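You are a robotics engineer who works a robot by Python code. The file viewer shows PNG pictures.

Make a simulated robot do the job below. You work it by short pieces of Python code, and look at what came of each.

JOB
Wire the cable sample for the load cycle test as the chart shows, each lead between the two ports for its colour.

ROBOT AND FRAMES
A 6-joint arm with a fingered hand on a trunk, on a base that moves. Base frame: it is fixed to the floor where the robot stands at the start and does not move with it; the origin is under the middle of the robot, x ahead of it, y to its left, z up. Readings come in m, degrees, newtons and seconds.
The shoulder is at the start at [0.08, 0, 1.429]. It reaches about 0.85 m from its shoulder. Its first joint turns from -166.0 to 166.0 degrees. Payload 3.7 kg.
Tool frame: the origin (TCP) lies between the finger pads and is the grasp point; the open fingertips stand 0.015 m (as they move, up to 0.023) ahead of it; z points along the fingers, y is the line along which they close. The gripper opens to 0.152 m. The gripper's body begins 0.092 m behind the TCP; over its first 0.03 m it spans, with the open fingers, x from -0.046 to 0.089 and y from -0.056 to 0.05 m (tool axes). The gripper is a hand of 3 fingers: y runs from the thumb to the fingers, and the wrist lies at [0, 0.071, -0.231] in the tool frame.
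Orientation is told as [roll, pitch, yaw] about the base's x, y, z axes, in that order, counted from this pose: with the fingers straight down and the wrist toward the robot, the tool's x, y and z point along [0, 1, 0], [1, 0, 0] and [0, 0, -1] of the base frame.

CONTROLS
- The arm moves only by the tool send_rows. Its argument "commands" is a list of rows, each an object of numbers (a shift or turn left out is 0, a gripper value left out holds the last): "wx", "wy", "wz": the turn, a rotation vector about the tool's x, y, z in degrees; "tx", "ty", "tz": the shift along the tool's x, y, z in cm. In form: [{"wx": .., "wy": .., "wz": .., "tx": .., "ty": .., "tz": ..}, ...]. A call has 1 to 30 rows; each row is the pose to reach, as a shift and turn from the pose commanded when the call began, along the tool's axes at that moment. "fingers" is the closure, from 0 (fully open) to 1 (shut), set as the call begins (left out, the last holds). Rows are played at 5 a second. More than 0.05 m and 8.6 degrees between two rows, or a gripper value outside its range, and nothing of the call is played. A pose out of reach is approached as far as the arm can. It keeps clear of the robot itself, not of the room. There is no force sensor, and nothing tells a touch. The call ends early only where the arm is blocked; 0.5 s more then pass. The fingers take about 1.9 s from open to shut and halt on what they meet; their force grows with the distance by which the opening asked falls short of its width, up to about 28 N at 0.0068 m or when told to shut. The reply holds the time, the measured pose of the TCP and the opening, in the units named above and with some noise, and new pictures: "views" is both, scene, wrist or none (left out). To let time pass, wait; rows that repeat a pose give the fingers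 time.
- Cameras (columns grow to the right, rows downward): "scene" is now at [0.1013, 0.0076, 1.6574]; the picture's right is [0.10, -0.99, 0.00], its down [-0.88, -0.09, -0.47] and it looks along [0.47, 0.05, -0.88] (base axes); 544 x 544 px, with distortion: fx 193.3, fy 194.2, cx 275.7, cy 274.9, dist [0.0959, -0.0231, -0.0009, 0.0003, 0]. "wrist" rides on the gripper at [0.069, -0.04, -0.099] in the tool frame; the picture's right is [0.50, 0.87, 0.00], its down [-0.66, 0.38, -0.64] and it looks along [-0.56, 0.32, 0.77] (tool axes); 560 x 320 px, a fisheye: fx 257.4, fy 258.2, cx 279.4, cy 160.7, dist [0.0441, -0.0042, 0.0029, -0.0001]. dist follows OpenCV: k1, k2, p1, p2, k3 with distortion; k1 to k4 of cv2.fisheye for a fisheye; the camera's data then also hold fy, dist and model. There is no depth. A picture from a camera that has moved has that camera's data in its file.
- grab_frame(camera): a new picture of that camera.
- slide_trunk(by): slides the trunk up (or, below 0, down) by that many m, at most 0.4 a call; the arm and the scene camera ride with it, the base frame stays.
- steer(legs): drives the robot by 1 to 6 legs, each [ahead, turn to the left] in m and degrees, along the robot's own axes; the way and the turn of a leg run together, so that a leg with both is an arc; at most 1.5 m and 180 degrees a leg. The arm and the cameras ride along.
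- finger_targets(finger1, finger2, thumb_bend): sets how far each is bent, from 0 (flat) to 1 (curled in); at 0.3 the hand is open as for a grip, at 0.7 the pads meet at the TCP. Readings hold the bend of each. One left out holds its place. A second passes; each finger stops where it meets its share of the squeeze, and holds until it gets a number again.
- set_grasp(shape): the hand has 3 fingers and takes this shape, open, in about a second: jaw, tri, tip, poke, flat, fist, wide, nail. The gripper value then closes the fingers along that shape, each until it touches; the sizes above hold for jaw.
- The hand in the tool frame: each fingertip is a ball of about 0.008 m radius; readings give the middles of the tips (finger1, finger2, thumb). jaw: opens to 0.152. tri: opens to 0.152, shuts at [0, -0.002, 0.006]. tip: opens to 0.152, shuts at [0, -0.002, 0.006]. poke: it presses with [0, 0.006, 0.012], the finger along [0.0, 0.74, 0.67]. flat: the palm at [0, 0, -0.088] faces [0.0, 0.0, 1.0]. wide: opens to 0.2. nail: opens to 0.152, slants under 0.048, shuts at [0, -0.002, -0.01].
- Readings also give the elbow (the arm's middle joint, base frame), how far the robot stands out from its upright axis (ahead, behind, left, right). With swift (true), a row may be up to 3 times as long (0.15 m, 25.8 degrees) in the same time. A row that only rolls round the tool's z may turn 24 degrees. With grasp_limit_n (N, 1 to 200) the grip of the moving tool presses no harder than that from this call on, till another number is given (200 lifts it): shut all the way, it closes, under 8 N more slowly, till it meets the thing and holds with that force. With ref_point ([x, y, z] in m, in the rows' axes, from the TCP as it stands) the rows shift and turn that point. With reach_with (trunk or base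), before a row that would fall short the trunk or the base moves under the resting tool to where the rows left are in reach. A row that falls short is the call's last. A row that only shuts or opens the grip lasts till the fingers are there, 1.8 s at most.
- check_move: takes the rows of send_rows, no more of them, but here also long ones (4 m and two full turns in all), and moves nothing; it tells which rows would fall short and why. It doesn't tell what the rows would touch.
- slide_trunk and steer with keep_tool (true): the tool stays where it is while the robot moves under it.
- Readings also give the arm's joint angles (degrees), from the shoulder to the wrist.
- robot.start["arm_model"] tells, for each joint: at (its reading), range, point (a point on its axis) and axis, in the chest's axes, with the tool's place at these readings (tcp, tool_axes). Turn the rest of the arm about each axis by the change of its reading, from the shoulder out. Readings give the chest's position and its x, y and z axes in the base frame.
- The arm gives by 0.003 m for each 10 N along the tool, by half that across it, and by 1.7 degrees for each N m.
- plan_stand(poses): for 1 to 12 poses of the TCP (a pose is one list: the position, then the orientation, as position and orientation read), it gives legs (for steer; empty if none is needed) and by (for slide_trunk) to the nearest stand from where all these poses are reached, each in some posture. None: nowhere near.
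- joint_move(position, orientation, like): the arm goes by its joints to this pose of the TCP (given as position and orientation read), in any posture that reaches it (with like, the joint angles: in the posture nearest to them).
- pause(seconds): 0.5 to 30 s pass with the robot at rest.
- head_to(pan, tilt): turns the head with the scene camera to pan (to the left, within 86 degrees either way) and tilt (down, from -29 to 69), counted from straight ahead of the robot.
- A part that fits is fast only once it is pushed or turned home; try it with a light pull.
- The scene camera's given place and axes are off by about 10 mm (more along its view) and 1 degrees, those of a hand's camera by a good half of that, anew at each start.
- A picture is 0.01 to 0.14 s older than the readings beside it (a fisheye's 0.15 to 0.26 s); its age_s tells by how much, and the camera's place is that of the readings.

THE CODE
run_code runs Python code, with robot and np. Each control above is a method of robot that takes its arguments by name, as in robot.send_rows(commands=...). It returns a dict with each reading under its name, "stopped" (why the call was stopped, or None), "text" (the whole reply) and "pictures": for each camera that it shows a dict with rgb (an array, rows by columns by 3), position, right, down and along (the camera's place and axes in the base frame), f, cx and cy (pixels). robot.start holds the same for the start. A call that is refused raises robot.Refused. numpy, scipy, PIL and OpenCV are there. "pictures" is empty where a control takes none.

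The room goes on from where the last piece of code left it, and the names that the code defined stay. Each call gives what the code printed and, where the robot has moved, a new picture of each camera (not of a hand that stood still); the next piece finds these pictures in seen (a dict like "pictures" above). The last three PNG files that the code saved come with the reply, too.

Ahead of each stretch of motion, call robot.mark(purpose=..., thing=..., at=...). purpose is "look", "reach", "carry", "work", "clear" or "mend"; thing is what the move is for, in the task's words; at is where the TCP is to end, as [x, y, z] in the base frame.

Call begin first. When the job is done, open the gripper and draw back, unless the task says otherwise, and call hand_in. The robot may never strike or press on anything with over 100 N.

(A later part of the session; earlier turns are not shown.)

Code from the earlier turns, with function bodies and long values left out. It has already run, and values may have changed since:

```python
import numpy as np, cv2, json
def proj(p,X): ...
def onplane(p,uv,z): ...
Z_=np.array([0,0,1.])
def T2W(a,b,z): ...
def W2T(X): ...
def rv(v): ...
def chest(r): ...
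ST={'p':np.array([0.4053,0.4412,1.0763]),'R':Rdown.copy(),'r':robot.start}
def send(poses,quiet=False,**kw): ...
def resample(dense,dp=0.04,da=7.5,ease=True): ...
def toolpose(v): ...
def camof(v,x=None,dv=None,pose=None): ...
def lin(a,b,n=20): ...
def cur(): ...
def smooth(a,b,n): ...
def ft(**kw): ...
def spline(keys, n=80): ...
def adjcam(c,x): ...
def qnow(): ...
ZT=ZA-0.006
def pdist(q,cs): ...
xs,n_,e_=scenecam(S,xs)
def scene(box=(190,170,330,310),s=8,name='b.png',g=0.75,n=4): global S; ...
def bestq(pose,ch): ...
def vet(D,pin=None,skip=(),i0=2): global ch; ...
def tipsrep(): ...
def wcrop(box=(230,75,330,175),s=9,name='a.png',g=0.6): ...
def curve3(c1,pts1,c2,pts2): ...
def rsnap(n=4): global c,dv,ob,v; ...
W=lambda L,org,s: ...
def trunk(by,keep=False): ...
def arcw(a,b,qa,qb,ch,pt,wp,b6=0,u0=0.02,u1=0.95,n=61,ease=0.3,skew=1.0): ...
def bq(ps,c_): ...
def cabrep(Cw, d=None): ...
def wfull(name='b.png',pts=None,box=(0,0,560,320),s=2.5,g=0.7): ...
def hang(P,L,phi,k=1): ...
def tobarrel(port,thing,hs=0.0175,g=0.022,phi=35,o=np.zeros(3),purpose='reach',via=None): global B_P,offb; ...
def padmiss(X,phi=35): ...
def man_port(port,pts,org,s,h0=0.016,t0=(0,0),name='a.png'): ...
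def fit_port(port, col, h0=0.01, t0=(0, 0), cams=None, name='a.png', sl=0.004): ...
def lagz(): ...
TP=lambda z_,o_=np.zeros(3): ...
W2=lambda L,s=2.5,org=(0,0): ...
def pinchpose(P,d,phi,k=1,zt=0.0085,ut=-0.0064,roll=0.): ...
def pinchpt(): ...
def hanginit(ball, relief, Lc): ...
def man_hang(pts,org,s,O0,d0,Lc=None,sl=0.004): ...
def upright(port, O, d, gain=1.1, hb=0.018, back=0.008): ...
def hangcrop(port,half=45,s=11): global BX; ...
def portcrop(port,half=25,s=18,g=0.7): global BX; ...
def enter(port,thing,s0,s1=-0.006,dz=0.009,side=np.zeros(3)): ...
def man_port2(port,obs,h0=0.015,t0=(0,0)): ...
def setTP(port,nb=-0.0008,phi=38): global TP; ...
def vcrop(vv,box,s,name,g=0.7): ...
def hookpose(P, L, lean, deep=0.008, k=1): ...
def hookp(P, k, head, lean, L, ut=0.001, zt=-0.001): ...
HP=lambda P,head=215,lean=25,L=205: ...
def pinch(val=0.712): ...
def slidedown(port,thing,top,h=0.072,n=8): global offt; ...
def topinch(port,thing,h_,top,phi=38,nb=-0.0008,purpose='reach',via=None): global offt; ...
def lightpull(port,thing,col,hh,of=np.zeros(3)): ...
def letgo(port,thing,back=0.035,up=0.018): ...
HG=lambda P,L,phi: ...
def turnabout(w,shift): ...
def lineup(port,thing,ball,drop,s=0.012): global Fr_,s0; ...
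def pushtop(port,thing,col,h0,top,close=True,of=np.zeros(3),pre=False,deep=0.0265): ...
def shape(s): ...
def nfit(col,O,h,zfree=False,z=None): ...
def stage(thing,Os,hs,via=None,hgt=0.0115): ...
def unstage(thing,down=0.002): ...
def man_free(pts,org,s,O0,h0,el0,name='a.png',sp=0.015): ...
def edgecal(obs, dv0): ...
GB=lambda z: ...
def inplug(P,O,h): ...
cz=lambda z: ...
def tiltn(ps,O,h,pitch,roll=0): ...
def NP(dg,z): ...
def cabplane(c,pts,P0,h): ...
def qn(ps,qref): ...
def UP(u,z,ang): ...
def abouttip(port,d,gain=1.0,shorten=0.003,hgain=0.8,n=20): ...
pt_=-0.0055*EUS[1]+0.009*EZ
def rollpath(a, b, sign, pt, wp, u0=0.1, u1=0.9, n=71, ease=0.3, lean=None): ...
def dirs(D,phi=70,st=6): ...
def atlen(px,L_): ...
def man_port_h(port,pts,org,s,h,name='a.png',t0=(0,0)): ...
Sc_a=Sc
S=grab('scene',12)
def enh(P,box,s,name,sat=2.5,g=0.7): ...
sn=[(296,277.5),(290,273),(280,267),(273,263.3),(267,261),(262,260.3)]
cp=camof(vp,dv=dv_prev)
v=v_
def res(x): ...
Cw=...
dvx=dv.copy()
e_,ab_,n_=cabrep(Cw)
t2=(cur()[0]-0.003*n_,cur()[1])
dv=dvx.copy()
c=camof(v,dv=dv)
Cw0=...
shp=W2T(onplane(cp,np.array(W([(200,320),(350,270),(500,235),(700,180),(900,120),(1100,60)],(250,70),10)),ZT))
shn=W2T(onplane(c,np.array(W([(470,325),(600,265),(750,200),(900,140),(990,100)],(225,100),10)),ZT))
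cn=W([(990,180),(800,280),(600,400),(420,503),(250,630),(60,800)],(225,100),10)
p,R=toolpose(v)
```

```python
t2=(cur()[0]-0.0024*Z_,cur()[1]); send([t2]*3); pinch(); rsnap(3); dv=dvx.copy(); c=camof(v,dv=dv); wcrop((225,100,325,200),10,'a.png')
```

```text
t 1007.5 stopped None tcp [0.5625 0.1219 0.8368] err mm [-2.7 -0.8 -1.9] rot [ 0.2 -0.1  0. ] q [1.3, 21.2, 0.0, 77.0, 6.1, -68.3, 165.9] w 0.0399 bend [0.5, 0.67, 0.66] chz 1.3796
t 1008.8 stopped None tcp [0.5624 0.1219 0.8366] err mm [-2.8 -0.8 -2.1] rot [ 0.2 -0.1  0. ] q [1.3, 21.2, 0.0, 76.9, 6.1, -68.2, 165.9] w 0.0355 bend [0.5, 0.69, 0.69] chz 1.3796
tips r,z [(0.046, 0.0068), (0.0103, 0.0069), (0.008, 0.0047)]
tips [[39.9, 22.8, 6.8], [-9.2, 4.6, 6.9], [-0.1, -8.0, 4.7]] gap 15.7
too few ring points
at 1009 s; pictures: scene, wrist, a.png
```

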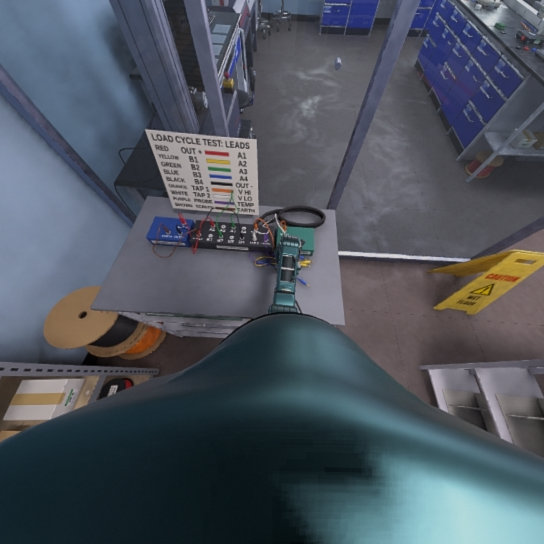

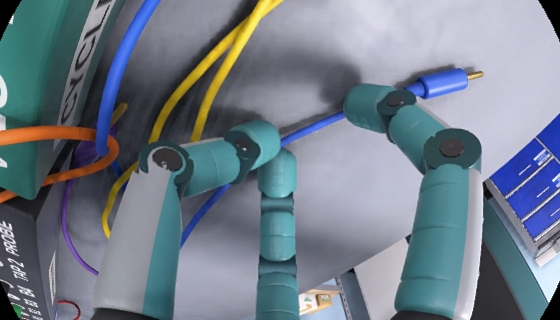

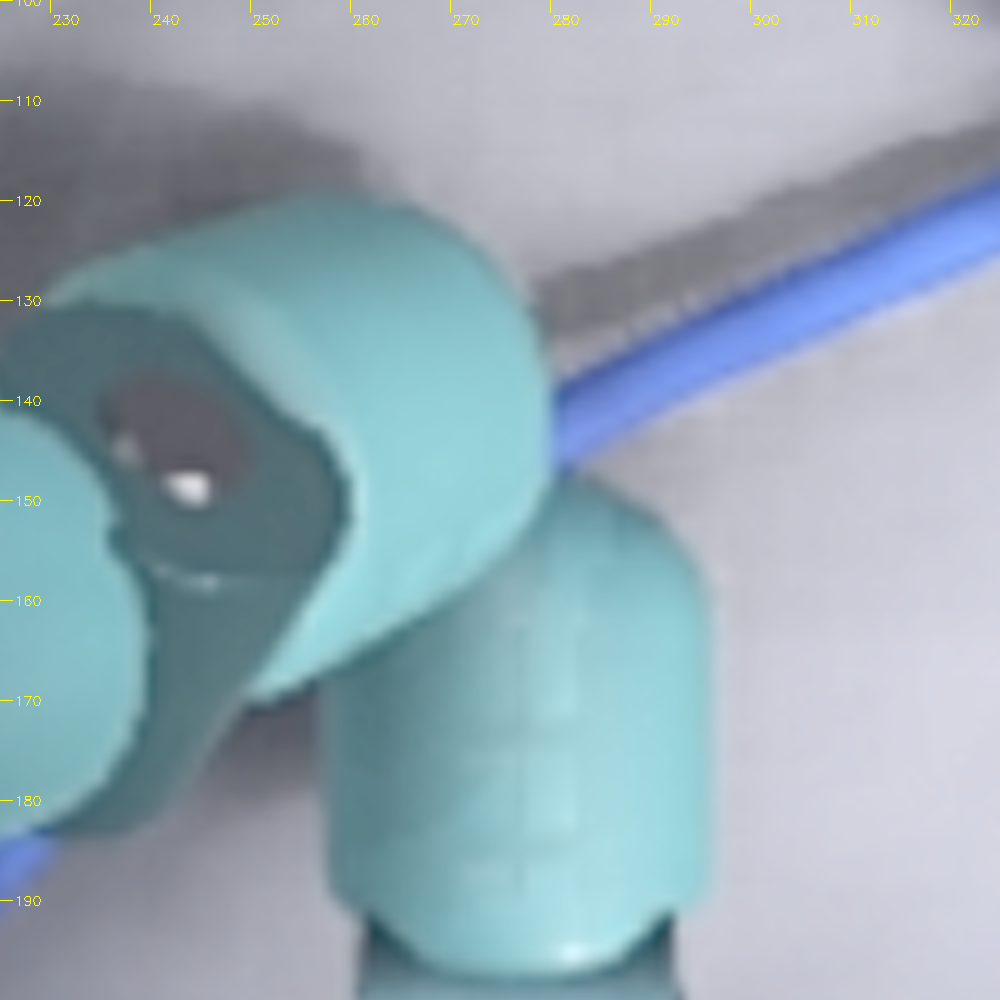

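```python
ft(finger1=0.36,finger2=0.655,thumb_bend=0.655); tipsrep(); rsnap(4); dv=dvx.copy(); c=camof(v,dv=dv); wcrop((225,100,325,200),10,'a.png'); wfull('b.png',box=(180,40,500,220),s=4.2)
```

```text
t 1010.1 stopped None tcp [0.564  0.1223 0.8396] err mm [-1.2 -0.4  0.9] rot [ 0.1 -0.4  0.1] q [1.3, 21.2, 0.0, 77.3, 6.2, -68.3, 165.9] w 0.0656 bend [0.36, 0.65, 0.69] chz 1.3796
tips r,z [(0.073, 0.0057), (0.0174, 0.0073), (0.0141, 0.0083)]
tips [[63.2, 36.5, 5.7], [-15.0, 8.9, 7.3], [0.5, -14.1, 8.3]] gap 27.8
too few ring points
at 1010 s; pictures: scene, wrist, a.png, b.png
```

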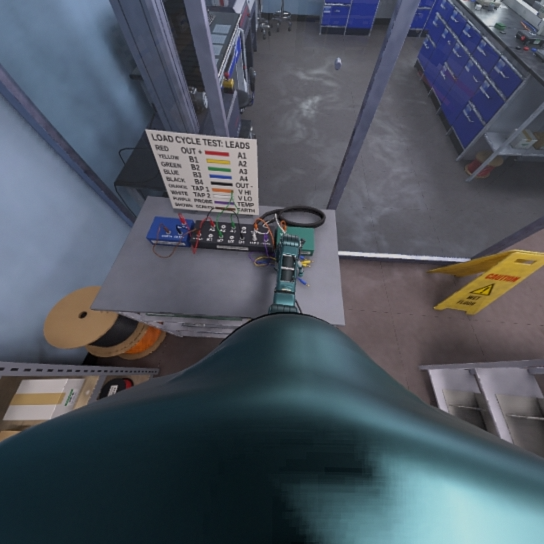

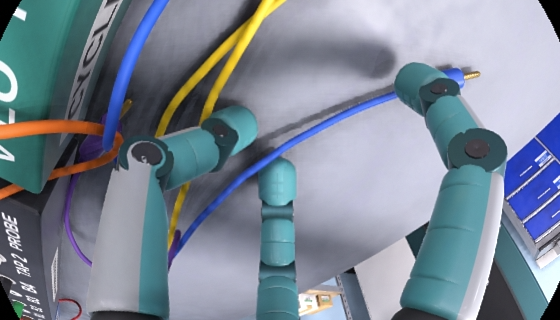

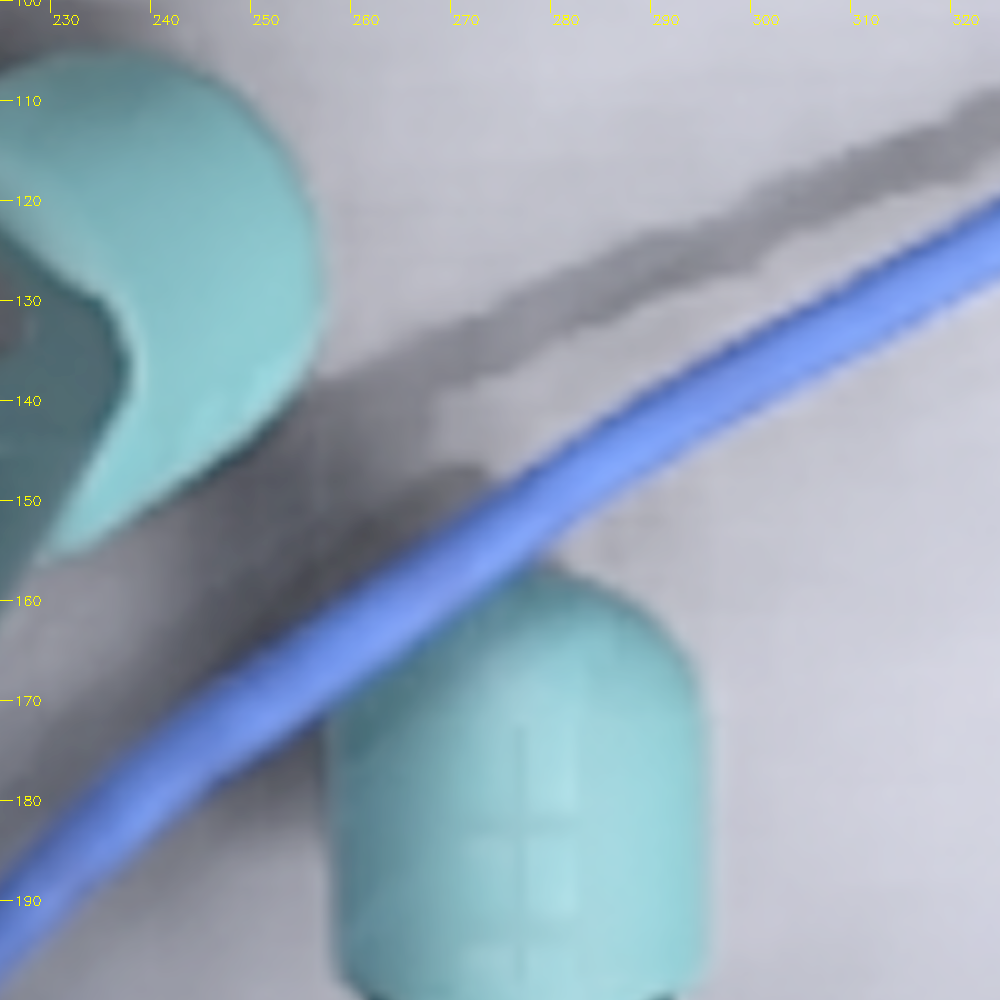

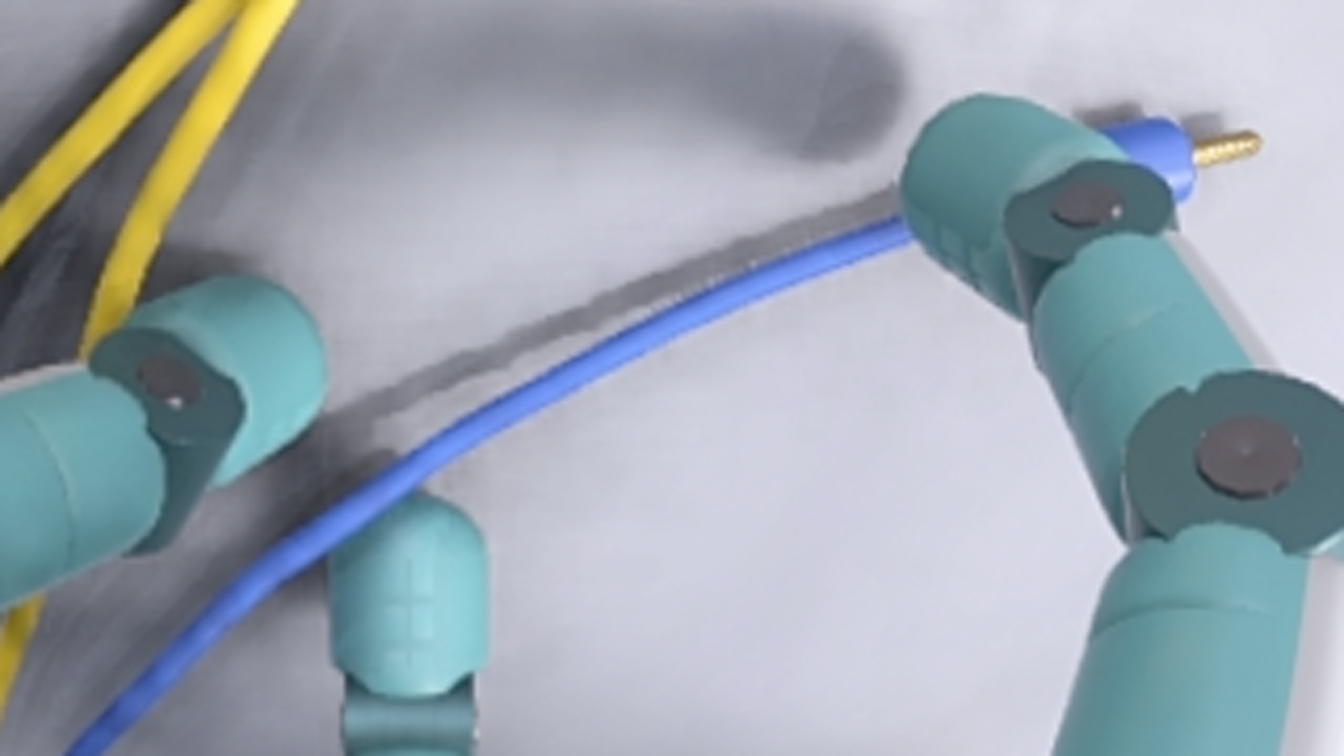

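```python
p0,R0_=cur(); print(W2T(p0)); t2=(p0+(0.8422-p0[2])*Z_,R0_); send([t2]*3)
ft(finger2=0.68,thumb_bend=0.678); tipsrep(); rsnap(4); dv=dvx.copy(); c=camof(v,dv=dv); wcrop((225,100,325,200),10,'a.png')
```

```text
[0.5652 0.1227 0.8387]
t 1010.8 stopped None tcp [0.5626 0.122  0.8413] err mm [-2.7 -0.7 -0.9] rot [ 0.1 -0.3  0. ] q [1.3, 21.1, 0.0, 77.9, 6.0, -69.0, 166.0] w 0.0682 bend [0.36, 0.65, 0.64] chz 1.3796
t 1011.7 stopped None tcp [0.5627 0.122  0.8413] err mm [-2.6 -0.6 -0.9] rot [ 0.1 -0.2  0. ] q [1.3, 21.1, 0.0, 77.8, 6.0, -69.0, 166.0] w 0.0658 bend [0.36, 0.68, 0.66] chz 1.3796
tips r,z [(0.073, 0.0057), (0.0128, 0.0056), (0.014, 0.0057)]
tips [[63.2, 36.5, 5.7], [-11.2, 6.1, 5.6], [0.3, -14.0, 5.7]] gap 23.2
too few ring points
at 1012 s; pictures: scene, wrist, a.png
```

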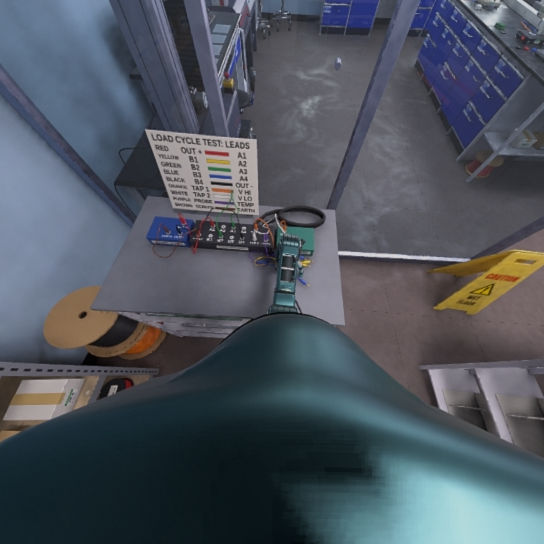

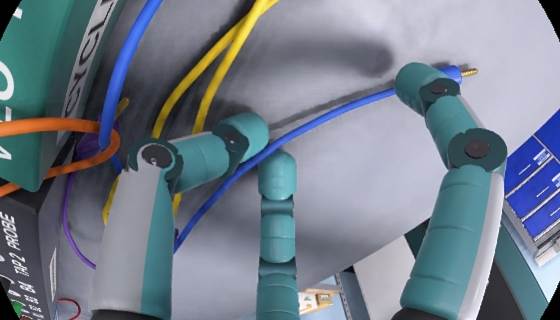

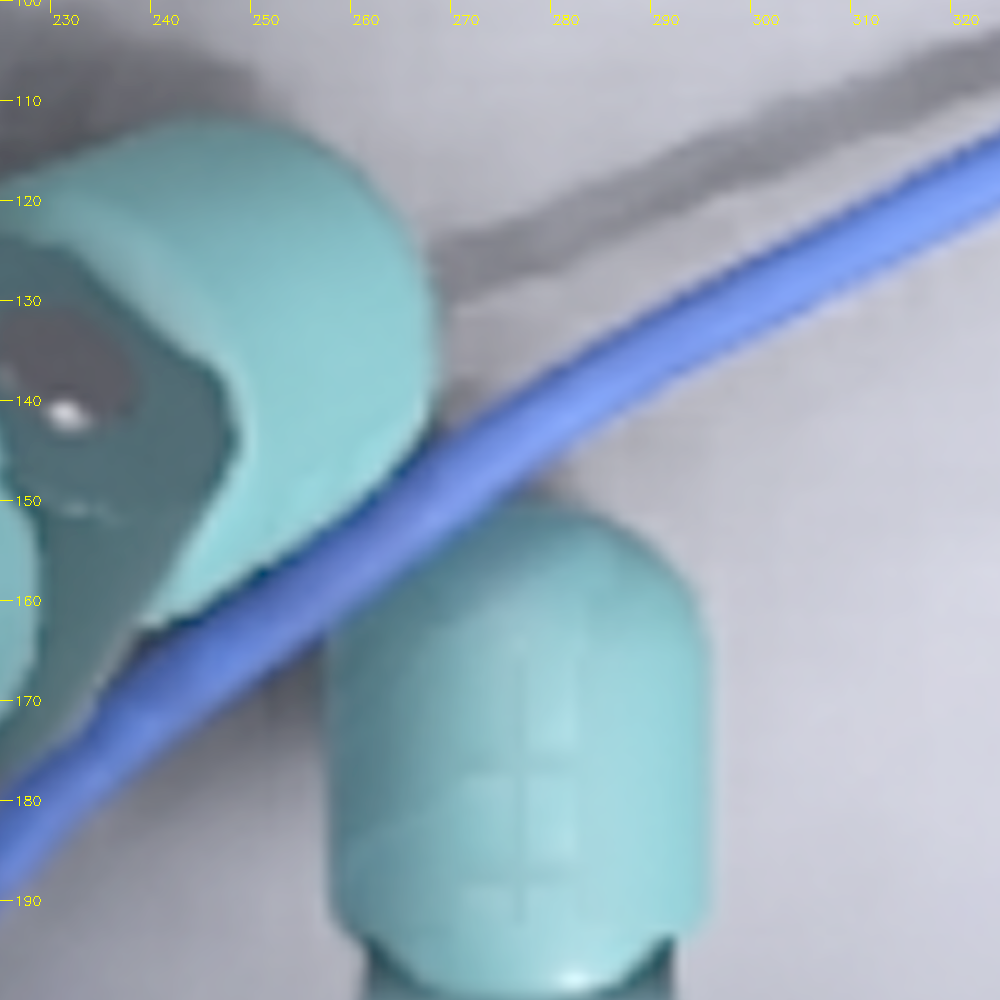

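```python
p0,R0_=cur(); t2=(p0+T2W(0.0078,0.021,0.0025),R0_); vet(lin(cur(),t2,6))
robot.mark(purpose='mend',thing='blue lead',at=t2[0].tolist()); send(smooth(cur(),t2,4)+[t2]*2); tipsrep(); rsnap(4); dv=dvx.copy(); c=camof(v,dv=dv); wcrop((225,100,325,200),10,'a.png')
```

```text
q end [ -2.  23.   0.  75.   4. -68. 169.] margin 2.7 min|q6| 68.0 {'table': (2, 12, 2), 'box': (10, 16, 5), 'chart': (211, 18, 5), 'plugs': (57, 16, 5)}
t 1013.0 stopped None tcp [0.5704 0.1446 0.8439] err mm [-2.7  0.9 -0.8] rot [ 0.1 -0.2  0. ] q [-1.7, 22.4, 0.0, 76.2, 4.4, -68.5, 169.1] w 0.066 bend [0.36, 0.68, 0.66] chz 1.3796
tips [[63.2, 36.5, 5.7], [-11.2, 6.1, 5.6], [0.3, -14.0, 5.7]] gap 23.2
rings {'B2': 10, 'B3': 13, 'B4': 12, 'TAP2': 12} dv [ 5.  -0.8  1.1] [-0.02  0.01  0.05] med 0.09 actual-cmd [ 1.5 -1.1  1.1]
at 1013 s; pictures: scene, wrist, a.png
```

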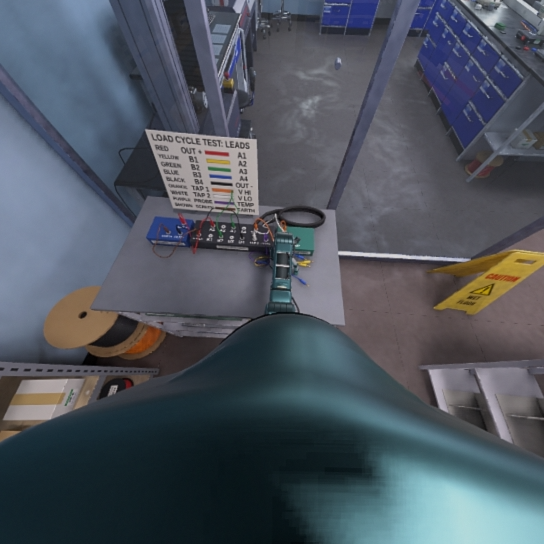

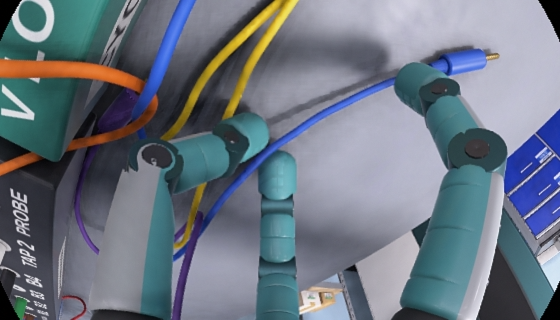

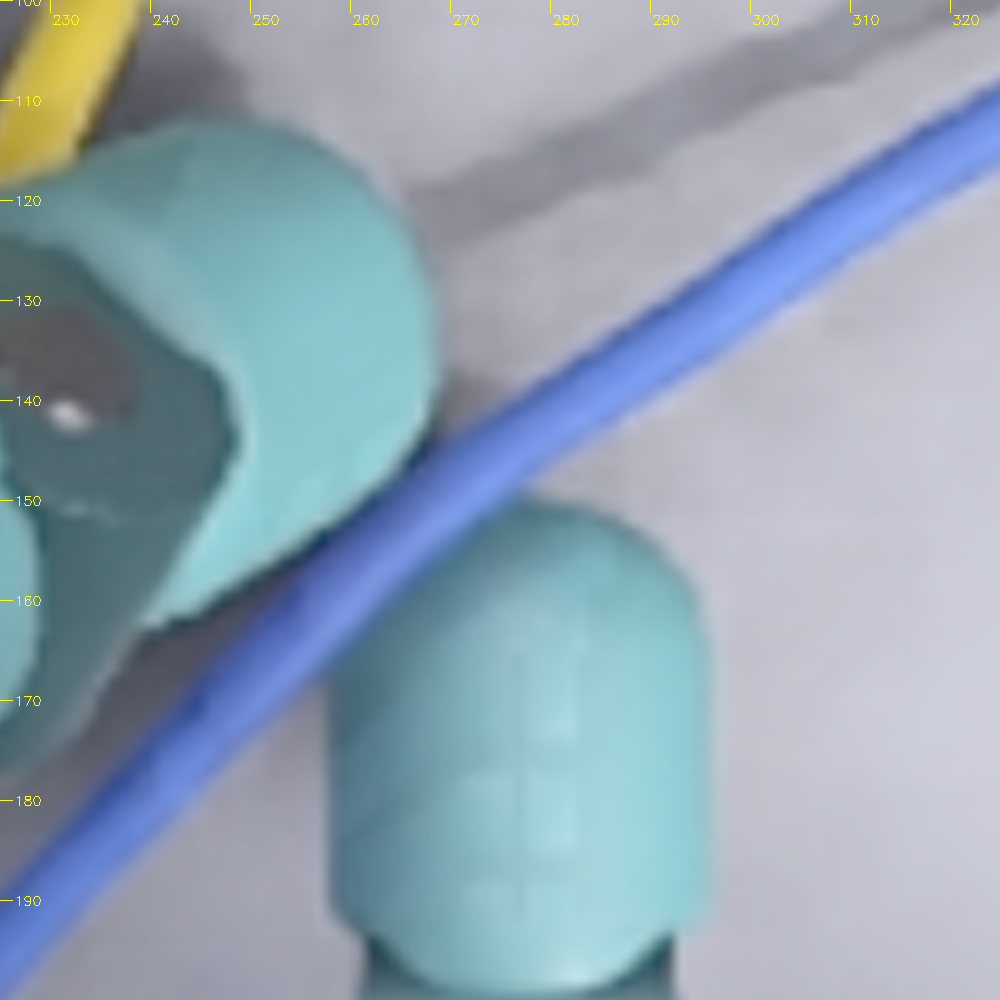

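```python
def byshadow(cpx,spx):
    sl=W2T(onplane(c,np.array(spx),ZT))[:,:2]; k=np.polyfit(sl[:,1],sl[:,0],1) if np.ptp(sl[:,1])>np.ptp(sl[:,0]) else None; k2=np.polyfit(sl[:,0],sl[:,1],1); out=[]
    for q in cpx:
        zs=np.linspace(ZT,ZT+0.08,401); X=np.array([W2T(onplane(c,np.array([q]),z)[0]) for z in zs]); e=X[:,0]-np.polyval(k,X[:,1]) if k is not None else X[:,1]-np.polyval(k2,X[:,0]); out.append(X[np.abs(e).argmin()])
    print(np.round(out,4)); return np.array([T2W(*x) for x in out])
Cw=byshadow(W([(990,128),(800,262),(600,385),(420,513),(250,680),(100,840)],(225,100),10),W([(450,212),(560,170),(700,100),(850,35)],(225,100),10)); cabrep(Cw)
```

```text
[[0.5661 0.1121 0.832 ]
 [0.5708 0.1224 0.8356]
 [0.5756 0.1325 0.8382]
 [0.5797 0.1418 0.8414]
 [0.5839 0.1507 0.8476]
 [0.5875 0.1584 0.8536]]
cable from pair middle: side -4.5 above 4.5 | tip heights over table [27.1 20.7 17.6] dist [np.float64(45.7), np.float64(16.7), np.float64(8.4)]
at 1013 s; pictures: none, as the robot has not moved
```

```python
wcrop((330,20,450,120),9,'a.png',0.9)
p,R=toolpose(v); X=p+dv[:3]+np.array(v['r']['fingertips'])@R.T; print(W2T(X).round(4)); F=X[0].copy(); F[2]=ZT; print(proj(c,F))
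print(W2T(c['position']))
print(curve3(c,W([(990,128),(800,262),(600,385),(420,513),(250,680),(100,840)],(225,100),10),Sc_a,sn).round(4))
```

```text
[[0.5503 0.0719 0.8469]
 [0.5655 0.1505 0.8405]
 [0.5872 0.143  0.8374]]
[[388.7501  66.2168]]
[0.6414 0.0851 0.9337]
[[0.563  0.1132 0.8277 0.1104]
 [0.5672 0.1242 0.8307 0.1652]
 [0.5726 0.1346 0.8339 0.064 ]
 [0.5766 0.1447 0.8368 0.0702]
 [0.5791 0.1562 0.8404 0.1304]
 [0.5815 0.1666 0.8447 0.183 ]]
at 1013 s; pictures: a.png
```

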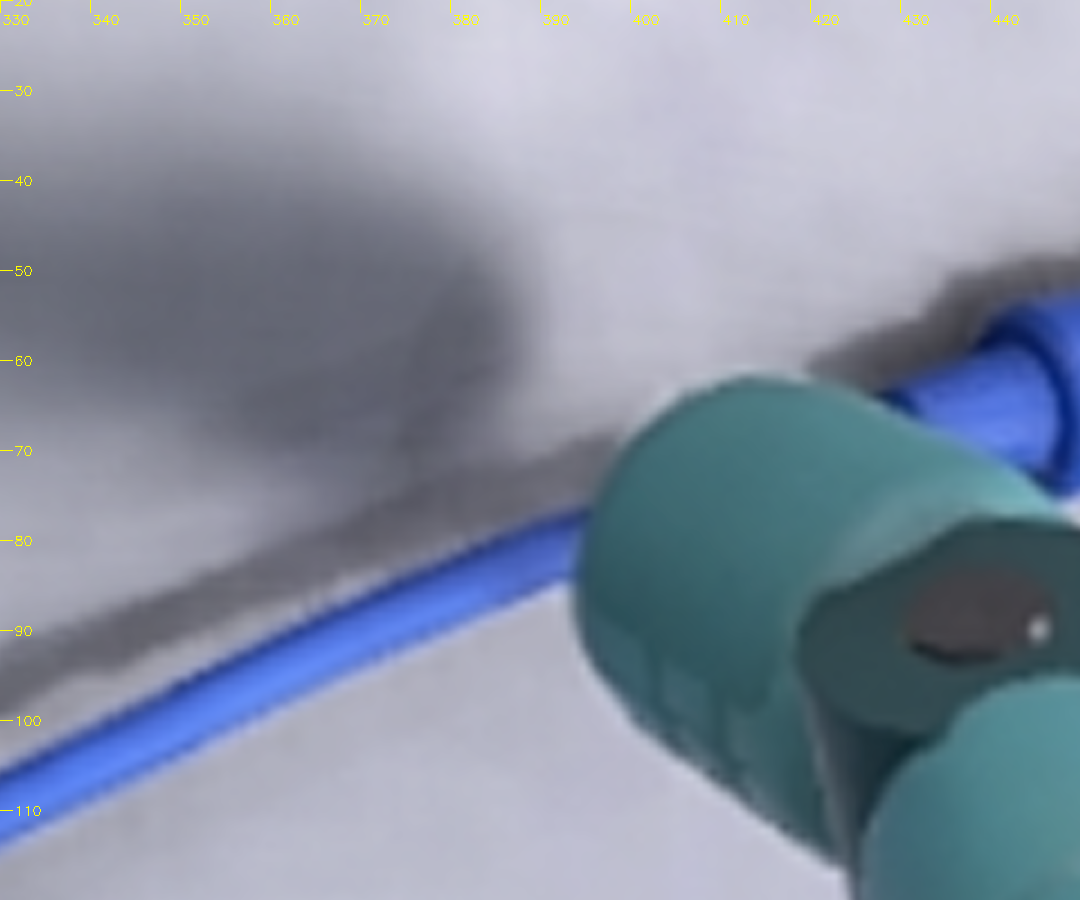

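```python
t2=(cur()[0]-0.0014*Z_,cur()[1]); send([t2]*3); pinch(); rsnap(3); wcrop((225,100,325,200),10,'a.png')
```

```text
t 1013.7 stopped None tcp [0.5691 0.1437 0.8434] err mm [-4.   0.   0.1] rot [ 0.1 -0.2  0.1] q [-1.7, 22.4, 0.0, 76.0, 4.5, -68.3, 169.1] w 0.066 bend [0.36, 0.68, 0.66] chz 1.3796
t 1014.6 stopped None tcp [0.5691 0.1437 0.8435] err mm [-4.   0.   0.2] rot [ 0.1 -0.3  0.1] q [-1.7, 22.4, 0.0, 76.0, 4.5, -68.3, 169.1] w 0.0633 bend [0.36, 0.69, 0.69] chz 1.3796
tips r,z [(0.073, 0.0057), (0.0091, 0.0062), (0.01, 0.0063)]
tips [[63.2, 36.5, 5.7], [-8.1, 4.1, 6.2], [0.1, -10.0, 6.3]] gap 16.3
rings {'B2': 10, 'B3': 11, 'B4': 12} dv [5.  0.4 1. ] [ 0.03 -0.02 -0.04] med 0.09 actual-cmd [ 1.6 -0.3  1.8]
at 1015 s; pictures: scene, wrist, a.png
```

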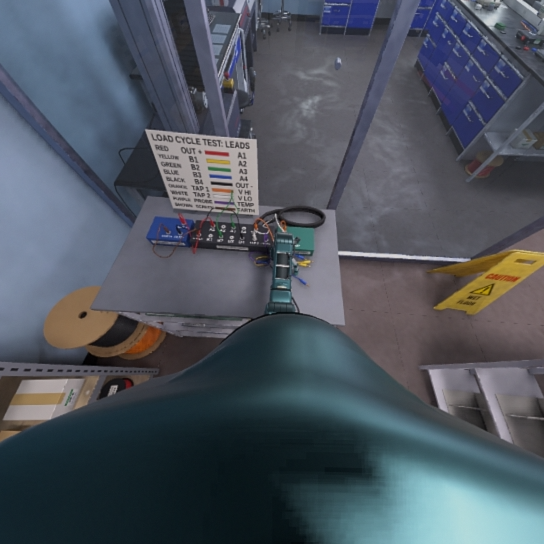

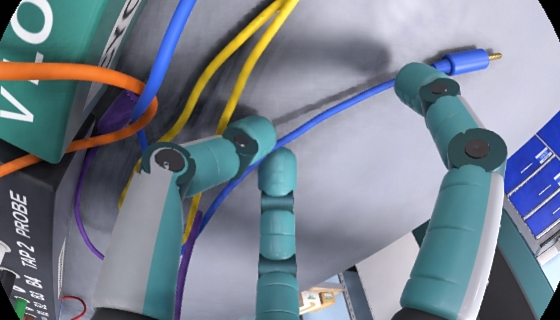

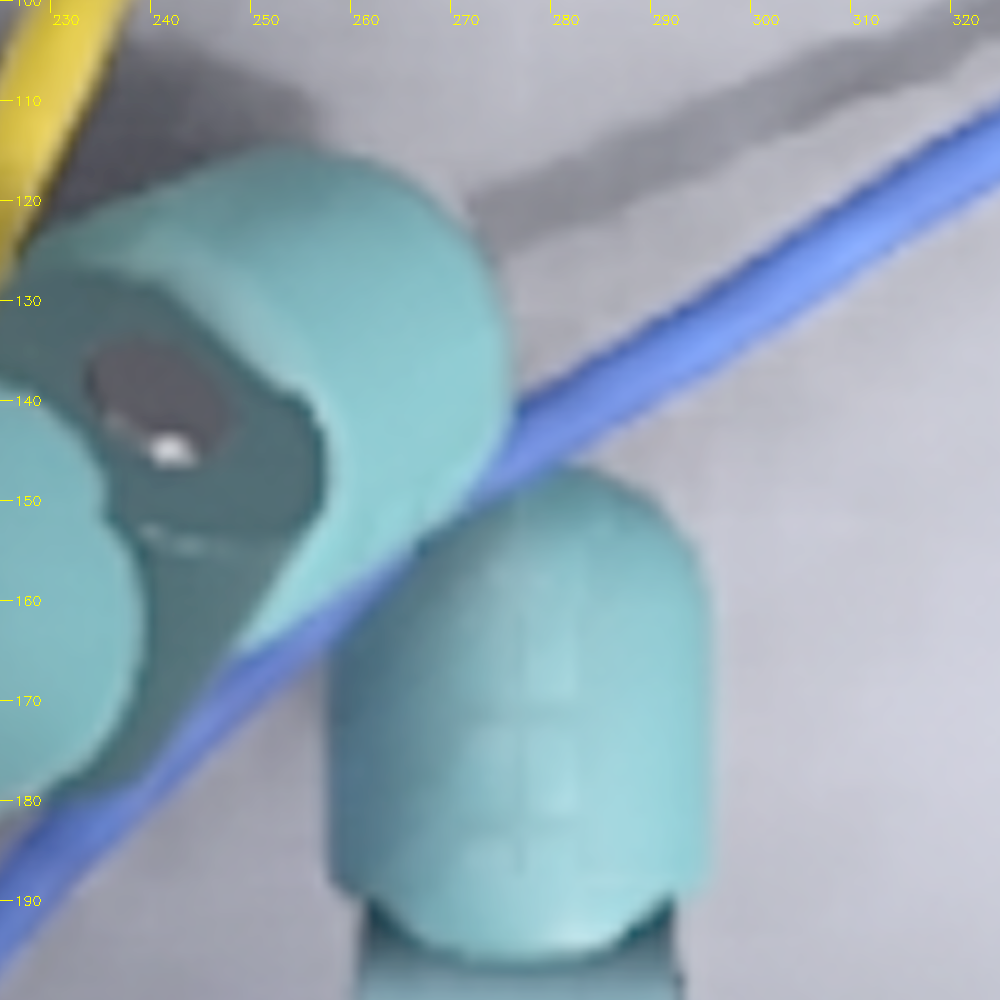

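```python
ft(finger2=0.678,thumb_bend=0.678)
t2=(cur()[0]-0.0024*Z_,cur()[1]); send([t2]*3); pinch(); rsnap(3); wcrop((225,100,325,200),10,'a.png')
```

```text
t 1015.5 stopped None tcp [0.5691 0.1437 0.8435] err mm [-4.   0.   0.2] rot [ 0.1 -0.3  0. ] q [-1.7, 22.4, 0.0, 76.0, 4.5, -68.3, 169.1] w 0.0657 bend [0.36, 0.67, 0.67] chz 1.3796
tips r,z [(0.073, 0.0057), (0.0139, 0.0061), (0.0138, 0.0057)]
t 1016.2 stopped None tcp [0.5702 0.1434 0.8396] err mm [-2.8 -0.3 -1.3] rot [ 0.1 -0.3  0. ] q [-1.6, 22.5, 0.0, 75.2, 4.5, -67.6, 169.0] w 0.0657 bend [0.36, 0.67, 0.67] chz 1.3796
t 1017.1 stopped None tcp [0.5701 0.1434 0.8395] err mm [-3.  -0.2 -1.4] rot [ 0.1 -0.2  0.1] q [-1.6, 22.5, 0.0, 75.3, 4.5, -67.6, 169.0] w 0.0628 bend [0.36, 0.69, 0.7] chz 1.3796
tips r,z [(0.073, 0.0057), (0.0097, 0.0058), (0.0097, 0.0072)]
tips [[63.2, 36.5, 5.7], [-8.2, 5.1, 5.8], [0.3, -9.7, 7.2]] gap 17.1
too few ring points
at 1017 s; pictures: scene, wrist, a.png
```

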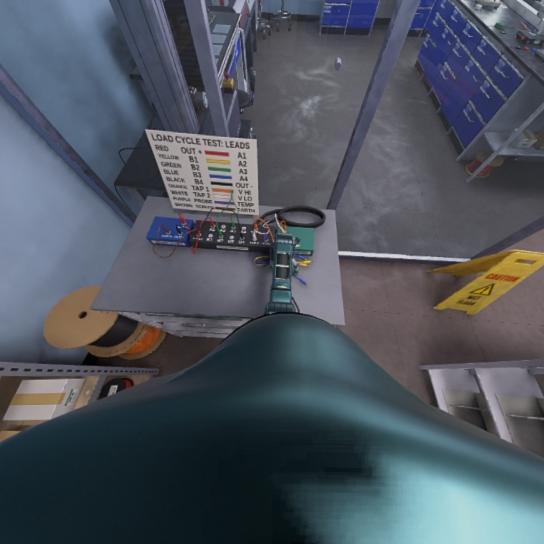

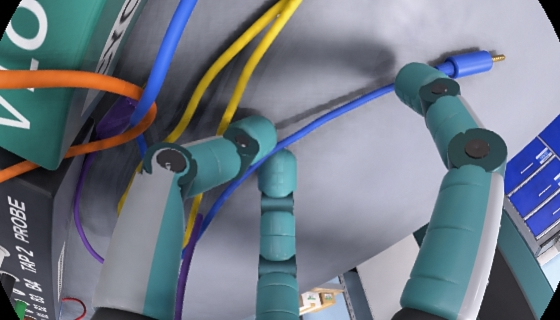

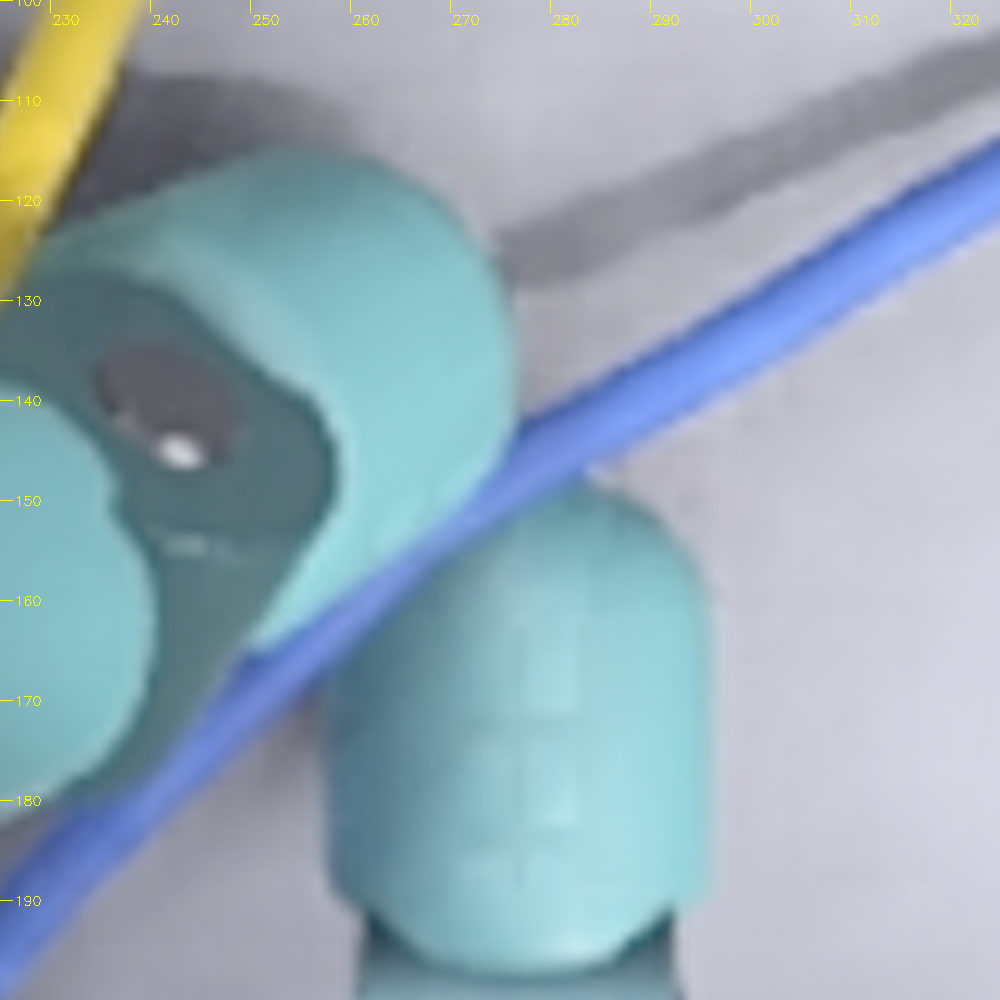

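```python
p0,R0_=cur(); Rw=lambda a:rv(np.radians(a)*Z_)
keys=[cur(),(p0+T2W(-0.002,0.002,0.025),Rw(3)@R0_),(p0+T2W(-0.025,0.05,0.115),Rw(25)@R0_)]
D=spline(keys); vet(D)
robot.mark(purpose='carry',thing='blue lead',at=(D[-1][0]+0.095*Z_).tolist())
send(resample(D,dp=0.014)+[D[-1]]); tipsrep(); rsnap(3); wfull('b.png')
```

```text
q end [ -7.  24.   0.  98.  14. -95. 155.] margin 2.7 min|q6| 68.0 {'table': (1, 12, 2), 'box': (10, 16, 2), 'chart': (192, 19, 79), 'plugs': (57, 16, 2)}
t 1019.7 stopped None tcp [0.5439 0.194  0.9547] err mm [-4.2  0.4 -1.2] rot [ 0.1 -0.1  0.2] q [-6.8, 23.6, 0.0, 99.3, 13.9, -95.4, 154.5] w 0.0628 bend [0.36, 0.69, 0.7] chz 1.3796
tips [[63.2, 36.5, 5.7], [-8.2, 5.1, 5.8], [0.3, -9.7, 7.2]] gap 17.1
too few ring points
at 1020 s; pictures: scene, wrist, b.png
```

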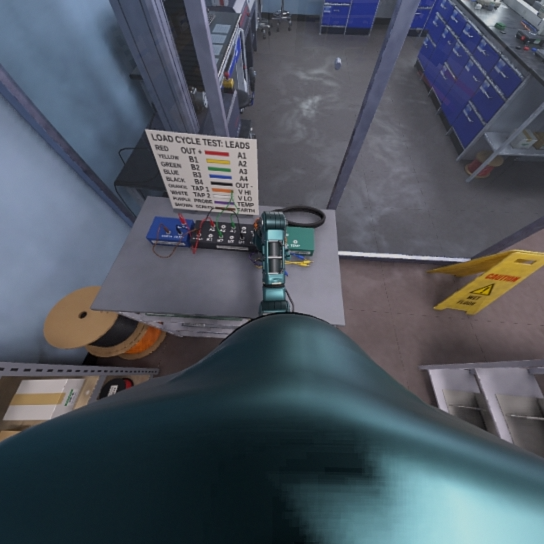

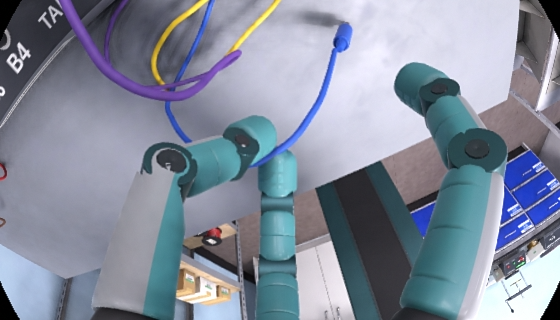

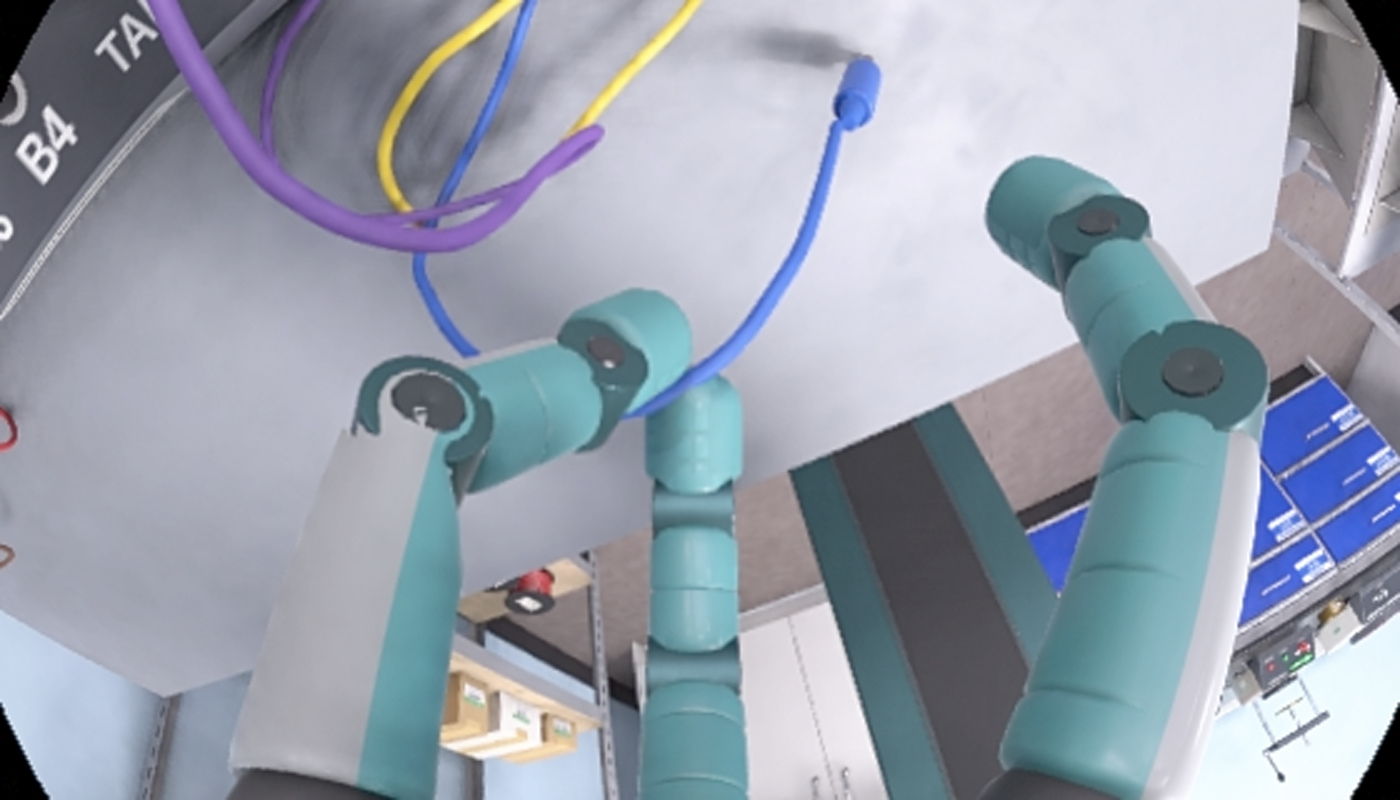

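```python
trunk(0.08); ft(finger1=0.64); tipsrep(); rsnap(3); wfull('b.png'); scene(box=(235,225,325,295),s=12,name='a.png',n=5); Sc=adjcam(S,xs)
```

```text
t 1021.2 stopped None tcp [0.5442 0.1921 1.0336] err mm [-3.8 -1.6 -1.1] rot [ 0.1 -0.   0. ] q [-6.8, 23.6, 0.0, 99.3, 13.9, -95.5, 154.6] w 0.0628 bend [0.36, 0.69, 0.7] chz 1.4584
t 1022.9 stopped None tcp [0.5444 0.1921 1.0341] err mm [-3.6 -1.6 -0.6] rot [ 0.1 -0.1  0. ] q [-6.8, 23.7, 0.0, 99.4, 13.9, -95.5, 154.6] w 0.0129 bend [0.63, 0.69, 0.7] chz 1.4584
tips r,z [(0.0221, 0.0066), (0.0097, 0.0058), (0.0097, 0.0072)]
tips [[19.1, 11.1, 6.6], [-8.2, 5.1, 5.8], [0.3, -9.7, 7.2]] gap 17.1
rings {'B2': 18, 'B3': 36, 'B4': 13} dv [ 5.2 -1.5  1.3] [-0.   -0.07 -0.04] med 0.1 actual-cmd [ 1.1 -0.8  2.1]
at 1023 s; pictures: scene, wrist, b.png, a.png
```

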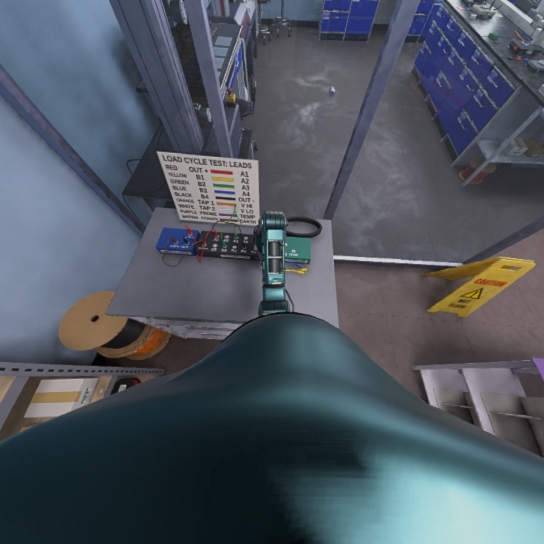

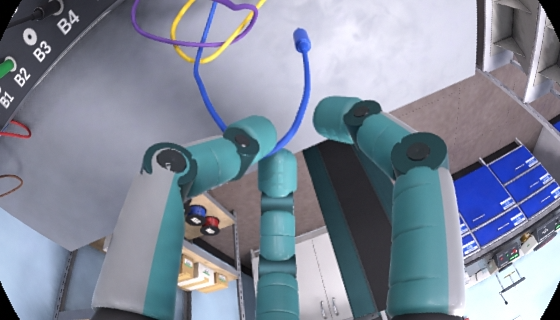

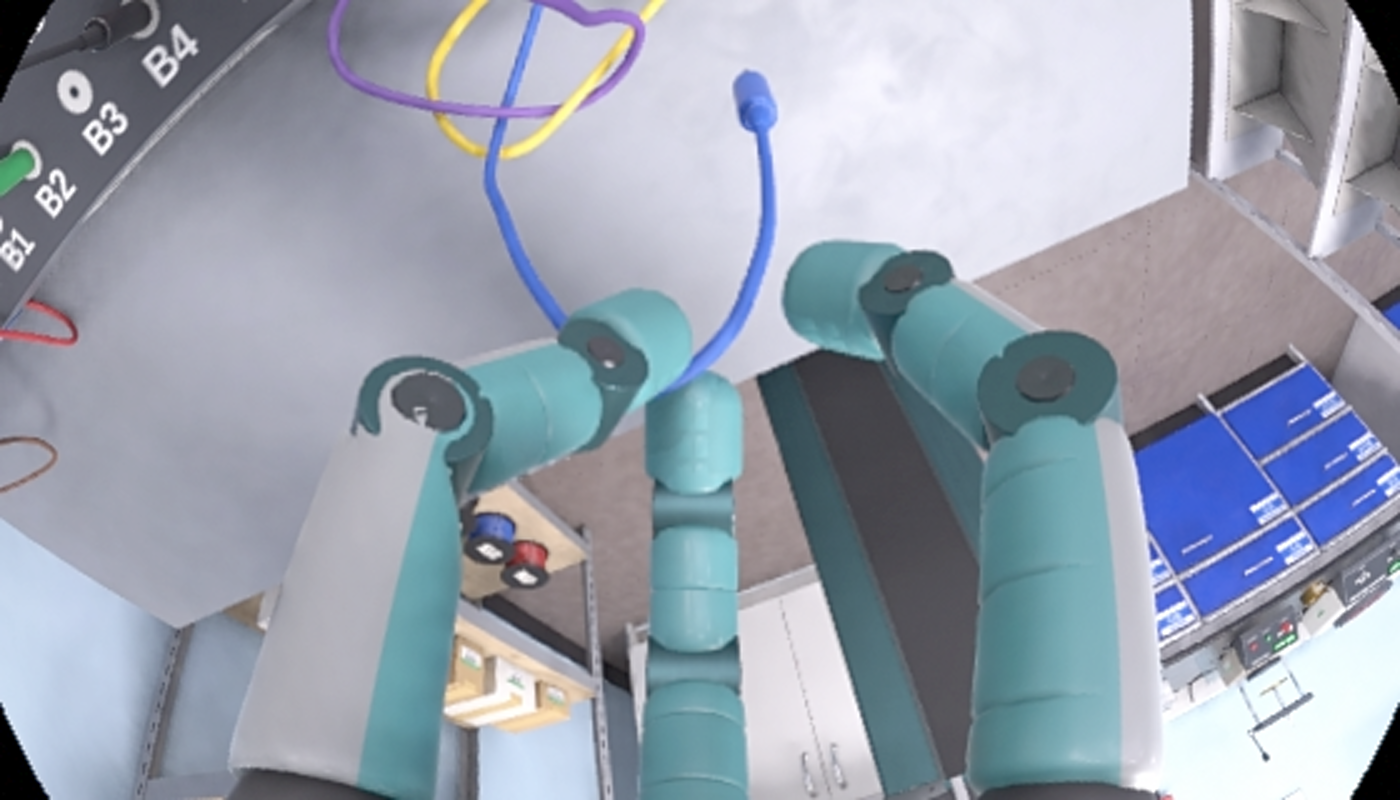

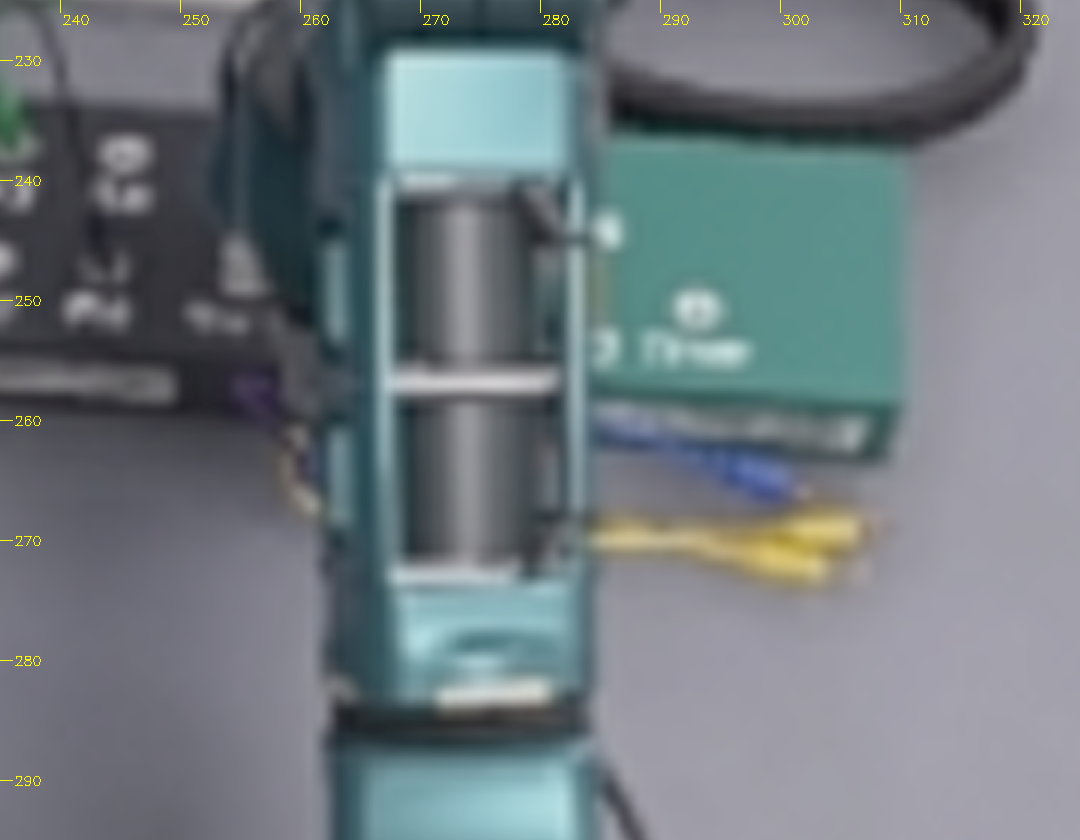

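```python
ch=chest(ST['r']); LL=200
b1=hang(T2W(0.565,0.285,1.06),LL,54); b2=hang(T2W(0.52,0.47,1.10),LL,54)
qa=qnow(); qb=bestq(b1,ch)[0]; print(qa.round(),qb.round(),bq(b2,ch))
for b6 in (0,-12,-22):
    D=arcw(cur(),b1,qa,qb,ch,pt_,[(0.535,0.21,1.05),(0.54,0.245,1.06)],b6=b6,u0=0.0,u1=0.97); m_,c_=vet(D); 
    if b6==-22: dirs(D,73,5)
```

```text
[ -7.  24.   0.  99.  14. -96. 155.] [-31.  -4.   0. 114. -59. -54. -79.] (35, [100, -80, -71])
q end [-31.  -4.   0. 114. -59. -54. -79.] margin 17.4 min|q6| 54.0 {'table': (142, 19, 39), 'box': (168, 12, 2), 'chart': (189, 19, 2), 'plugs': (164, 14, 2)}
q end [-31.  -4.   0. 114. -59. -54. -79.] margin 14.6 min|q6| 54.0 {'table': (159, 19, 40), 'box': (168, 12, 2), 'chart': (185, 19, 4), 'plugs': (163, 14, 2)}
q end [-31.  -4.   0. 114. -59. -54. -79.] margin 7.3 min|q6| 54.0 {'table': (173, 19, 41), 'box': (168, 12, 2), 'chart': (180, 19, 6), 'plugs': (163, 14, 2)}
0 [0.546 0.198 1.025] dir -86 -11
5 [0.542 0.201 1.035] dir -73 0
10 [0.538 0.204 1.043] dir -57 11
15 [0.535 0.21  1.05 ] dir -37 20
20 [0.534 0.218 1.055] dir -12 25
25 [0.535 0.227 1.057] dir 14 23
30 [0.537 0.237 1.059] dir 40 15
35 [0.541 0.247 1.06 ] dir 62 1
40 [0.545 0.256 1.061] dir 81 -17
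45 [0.551 0.264 1.062] dir 98 -36
50 [0.557 0.272 1.062] dir 120 -56
55 [0.563 0.28  1.063] dir 161 -70
60 [0.57  0.287 1.063] dir -160 -71
at 1023 s; pictures: none, as the robot has not moved
```

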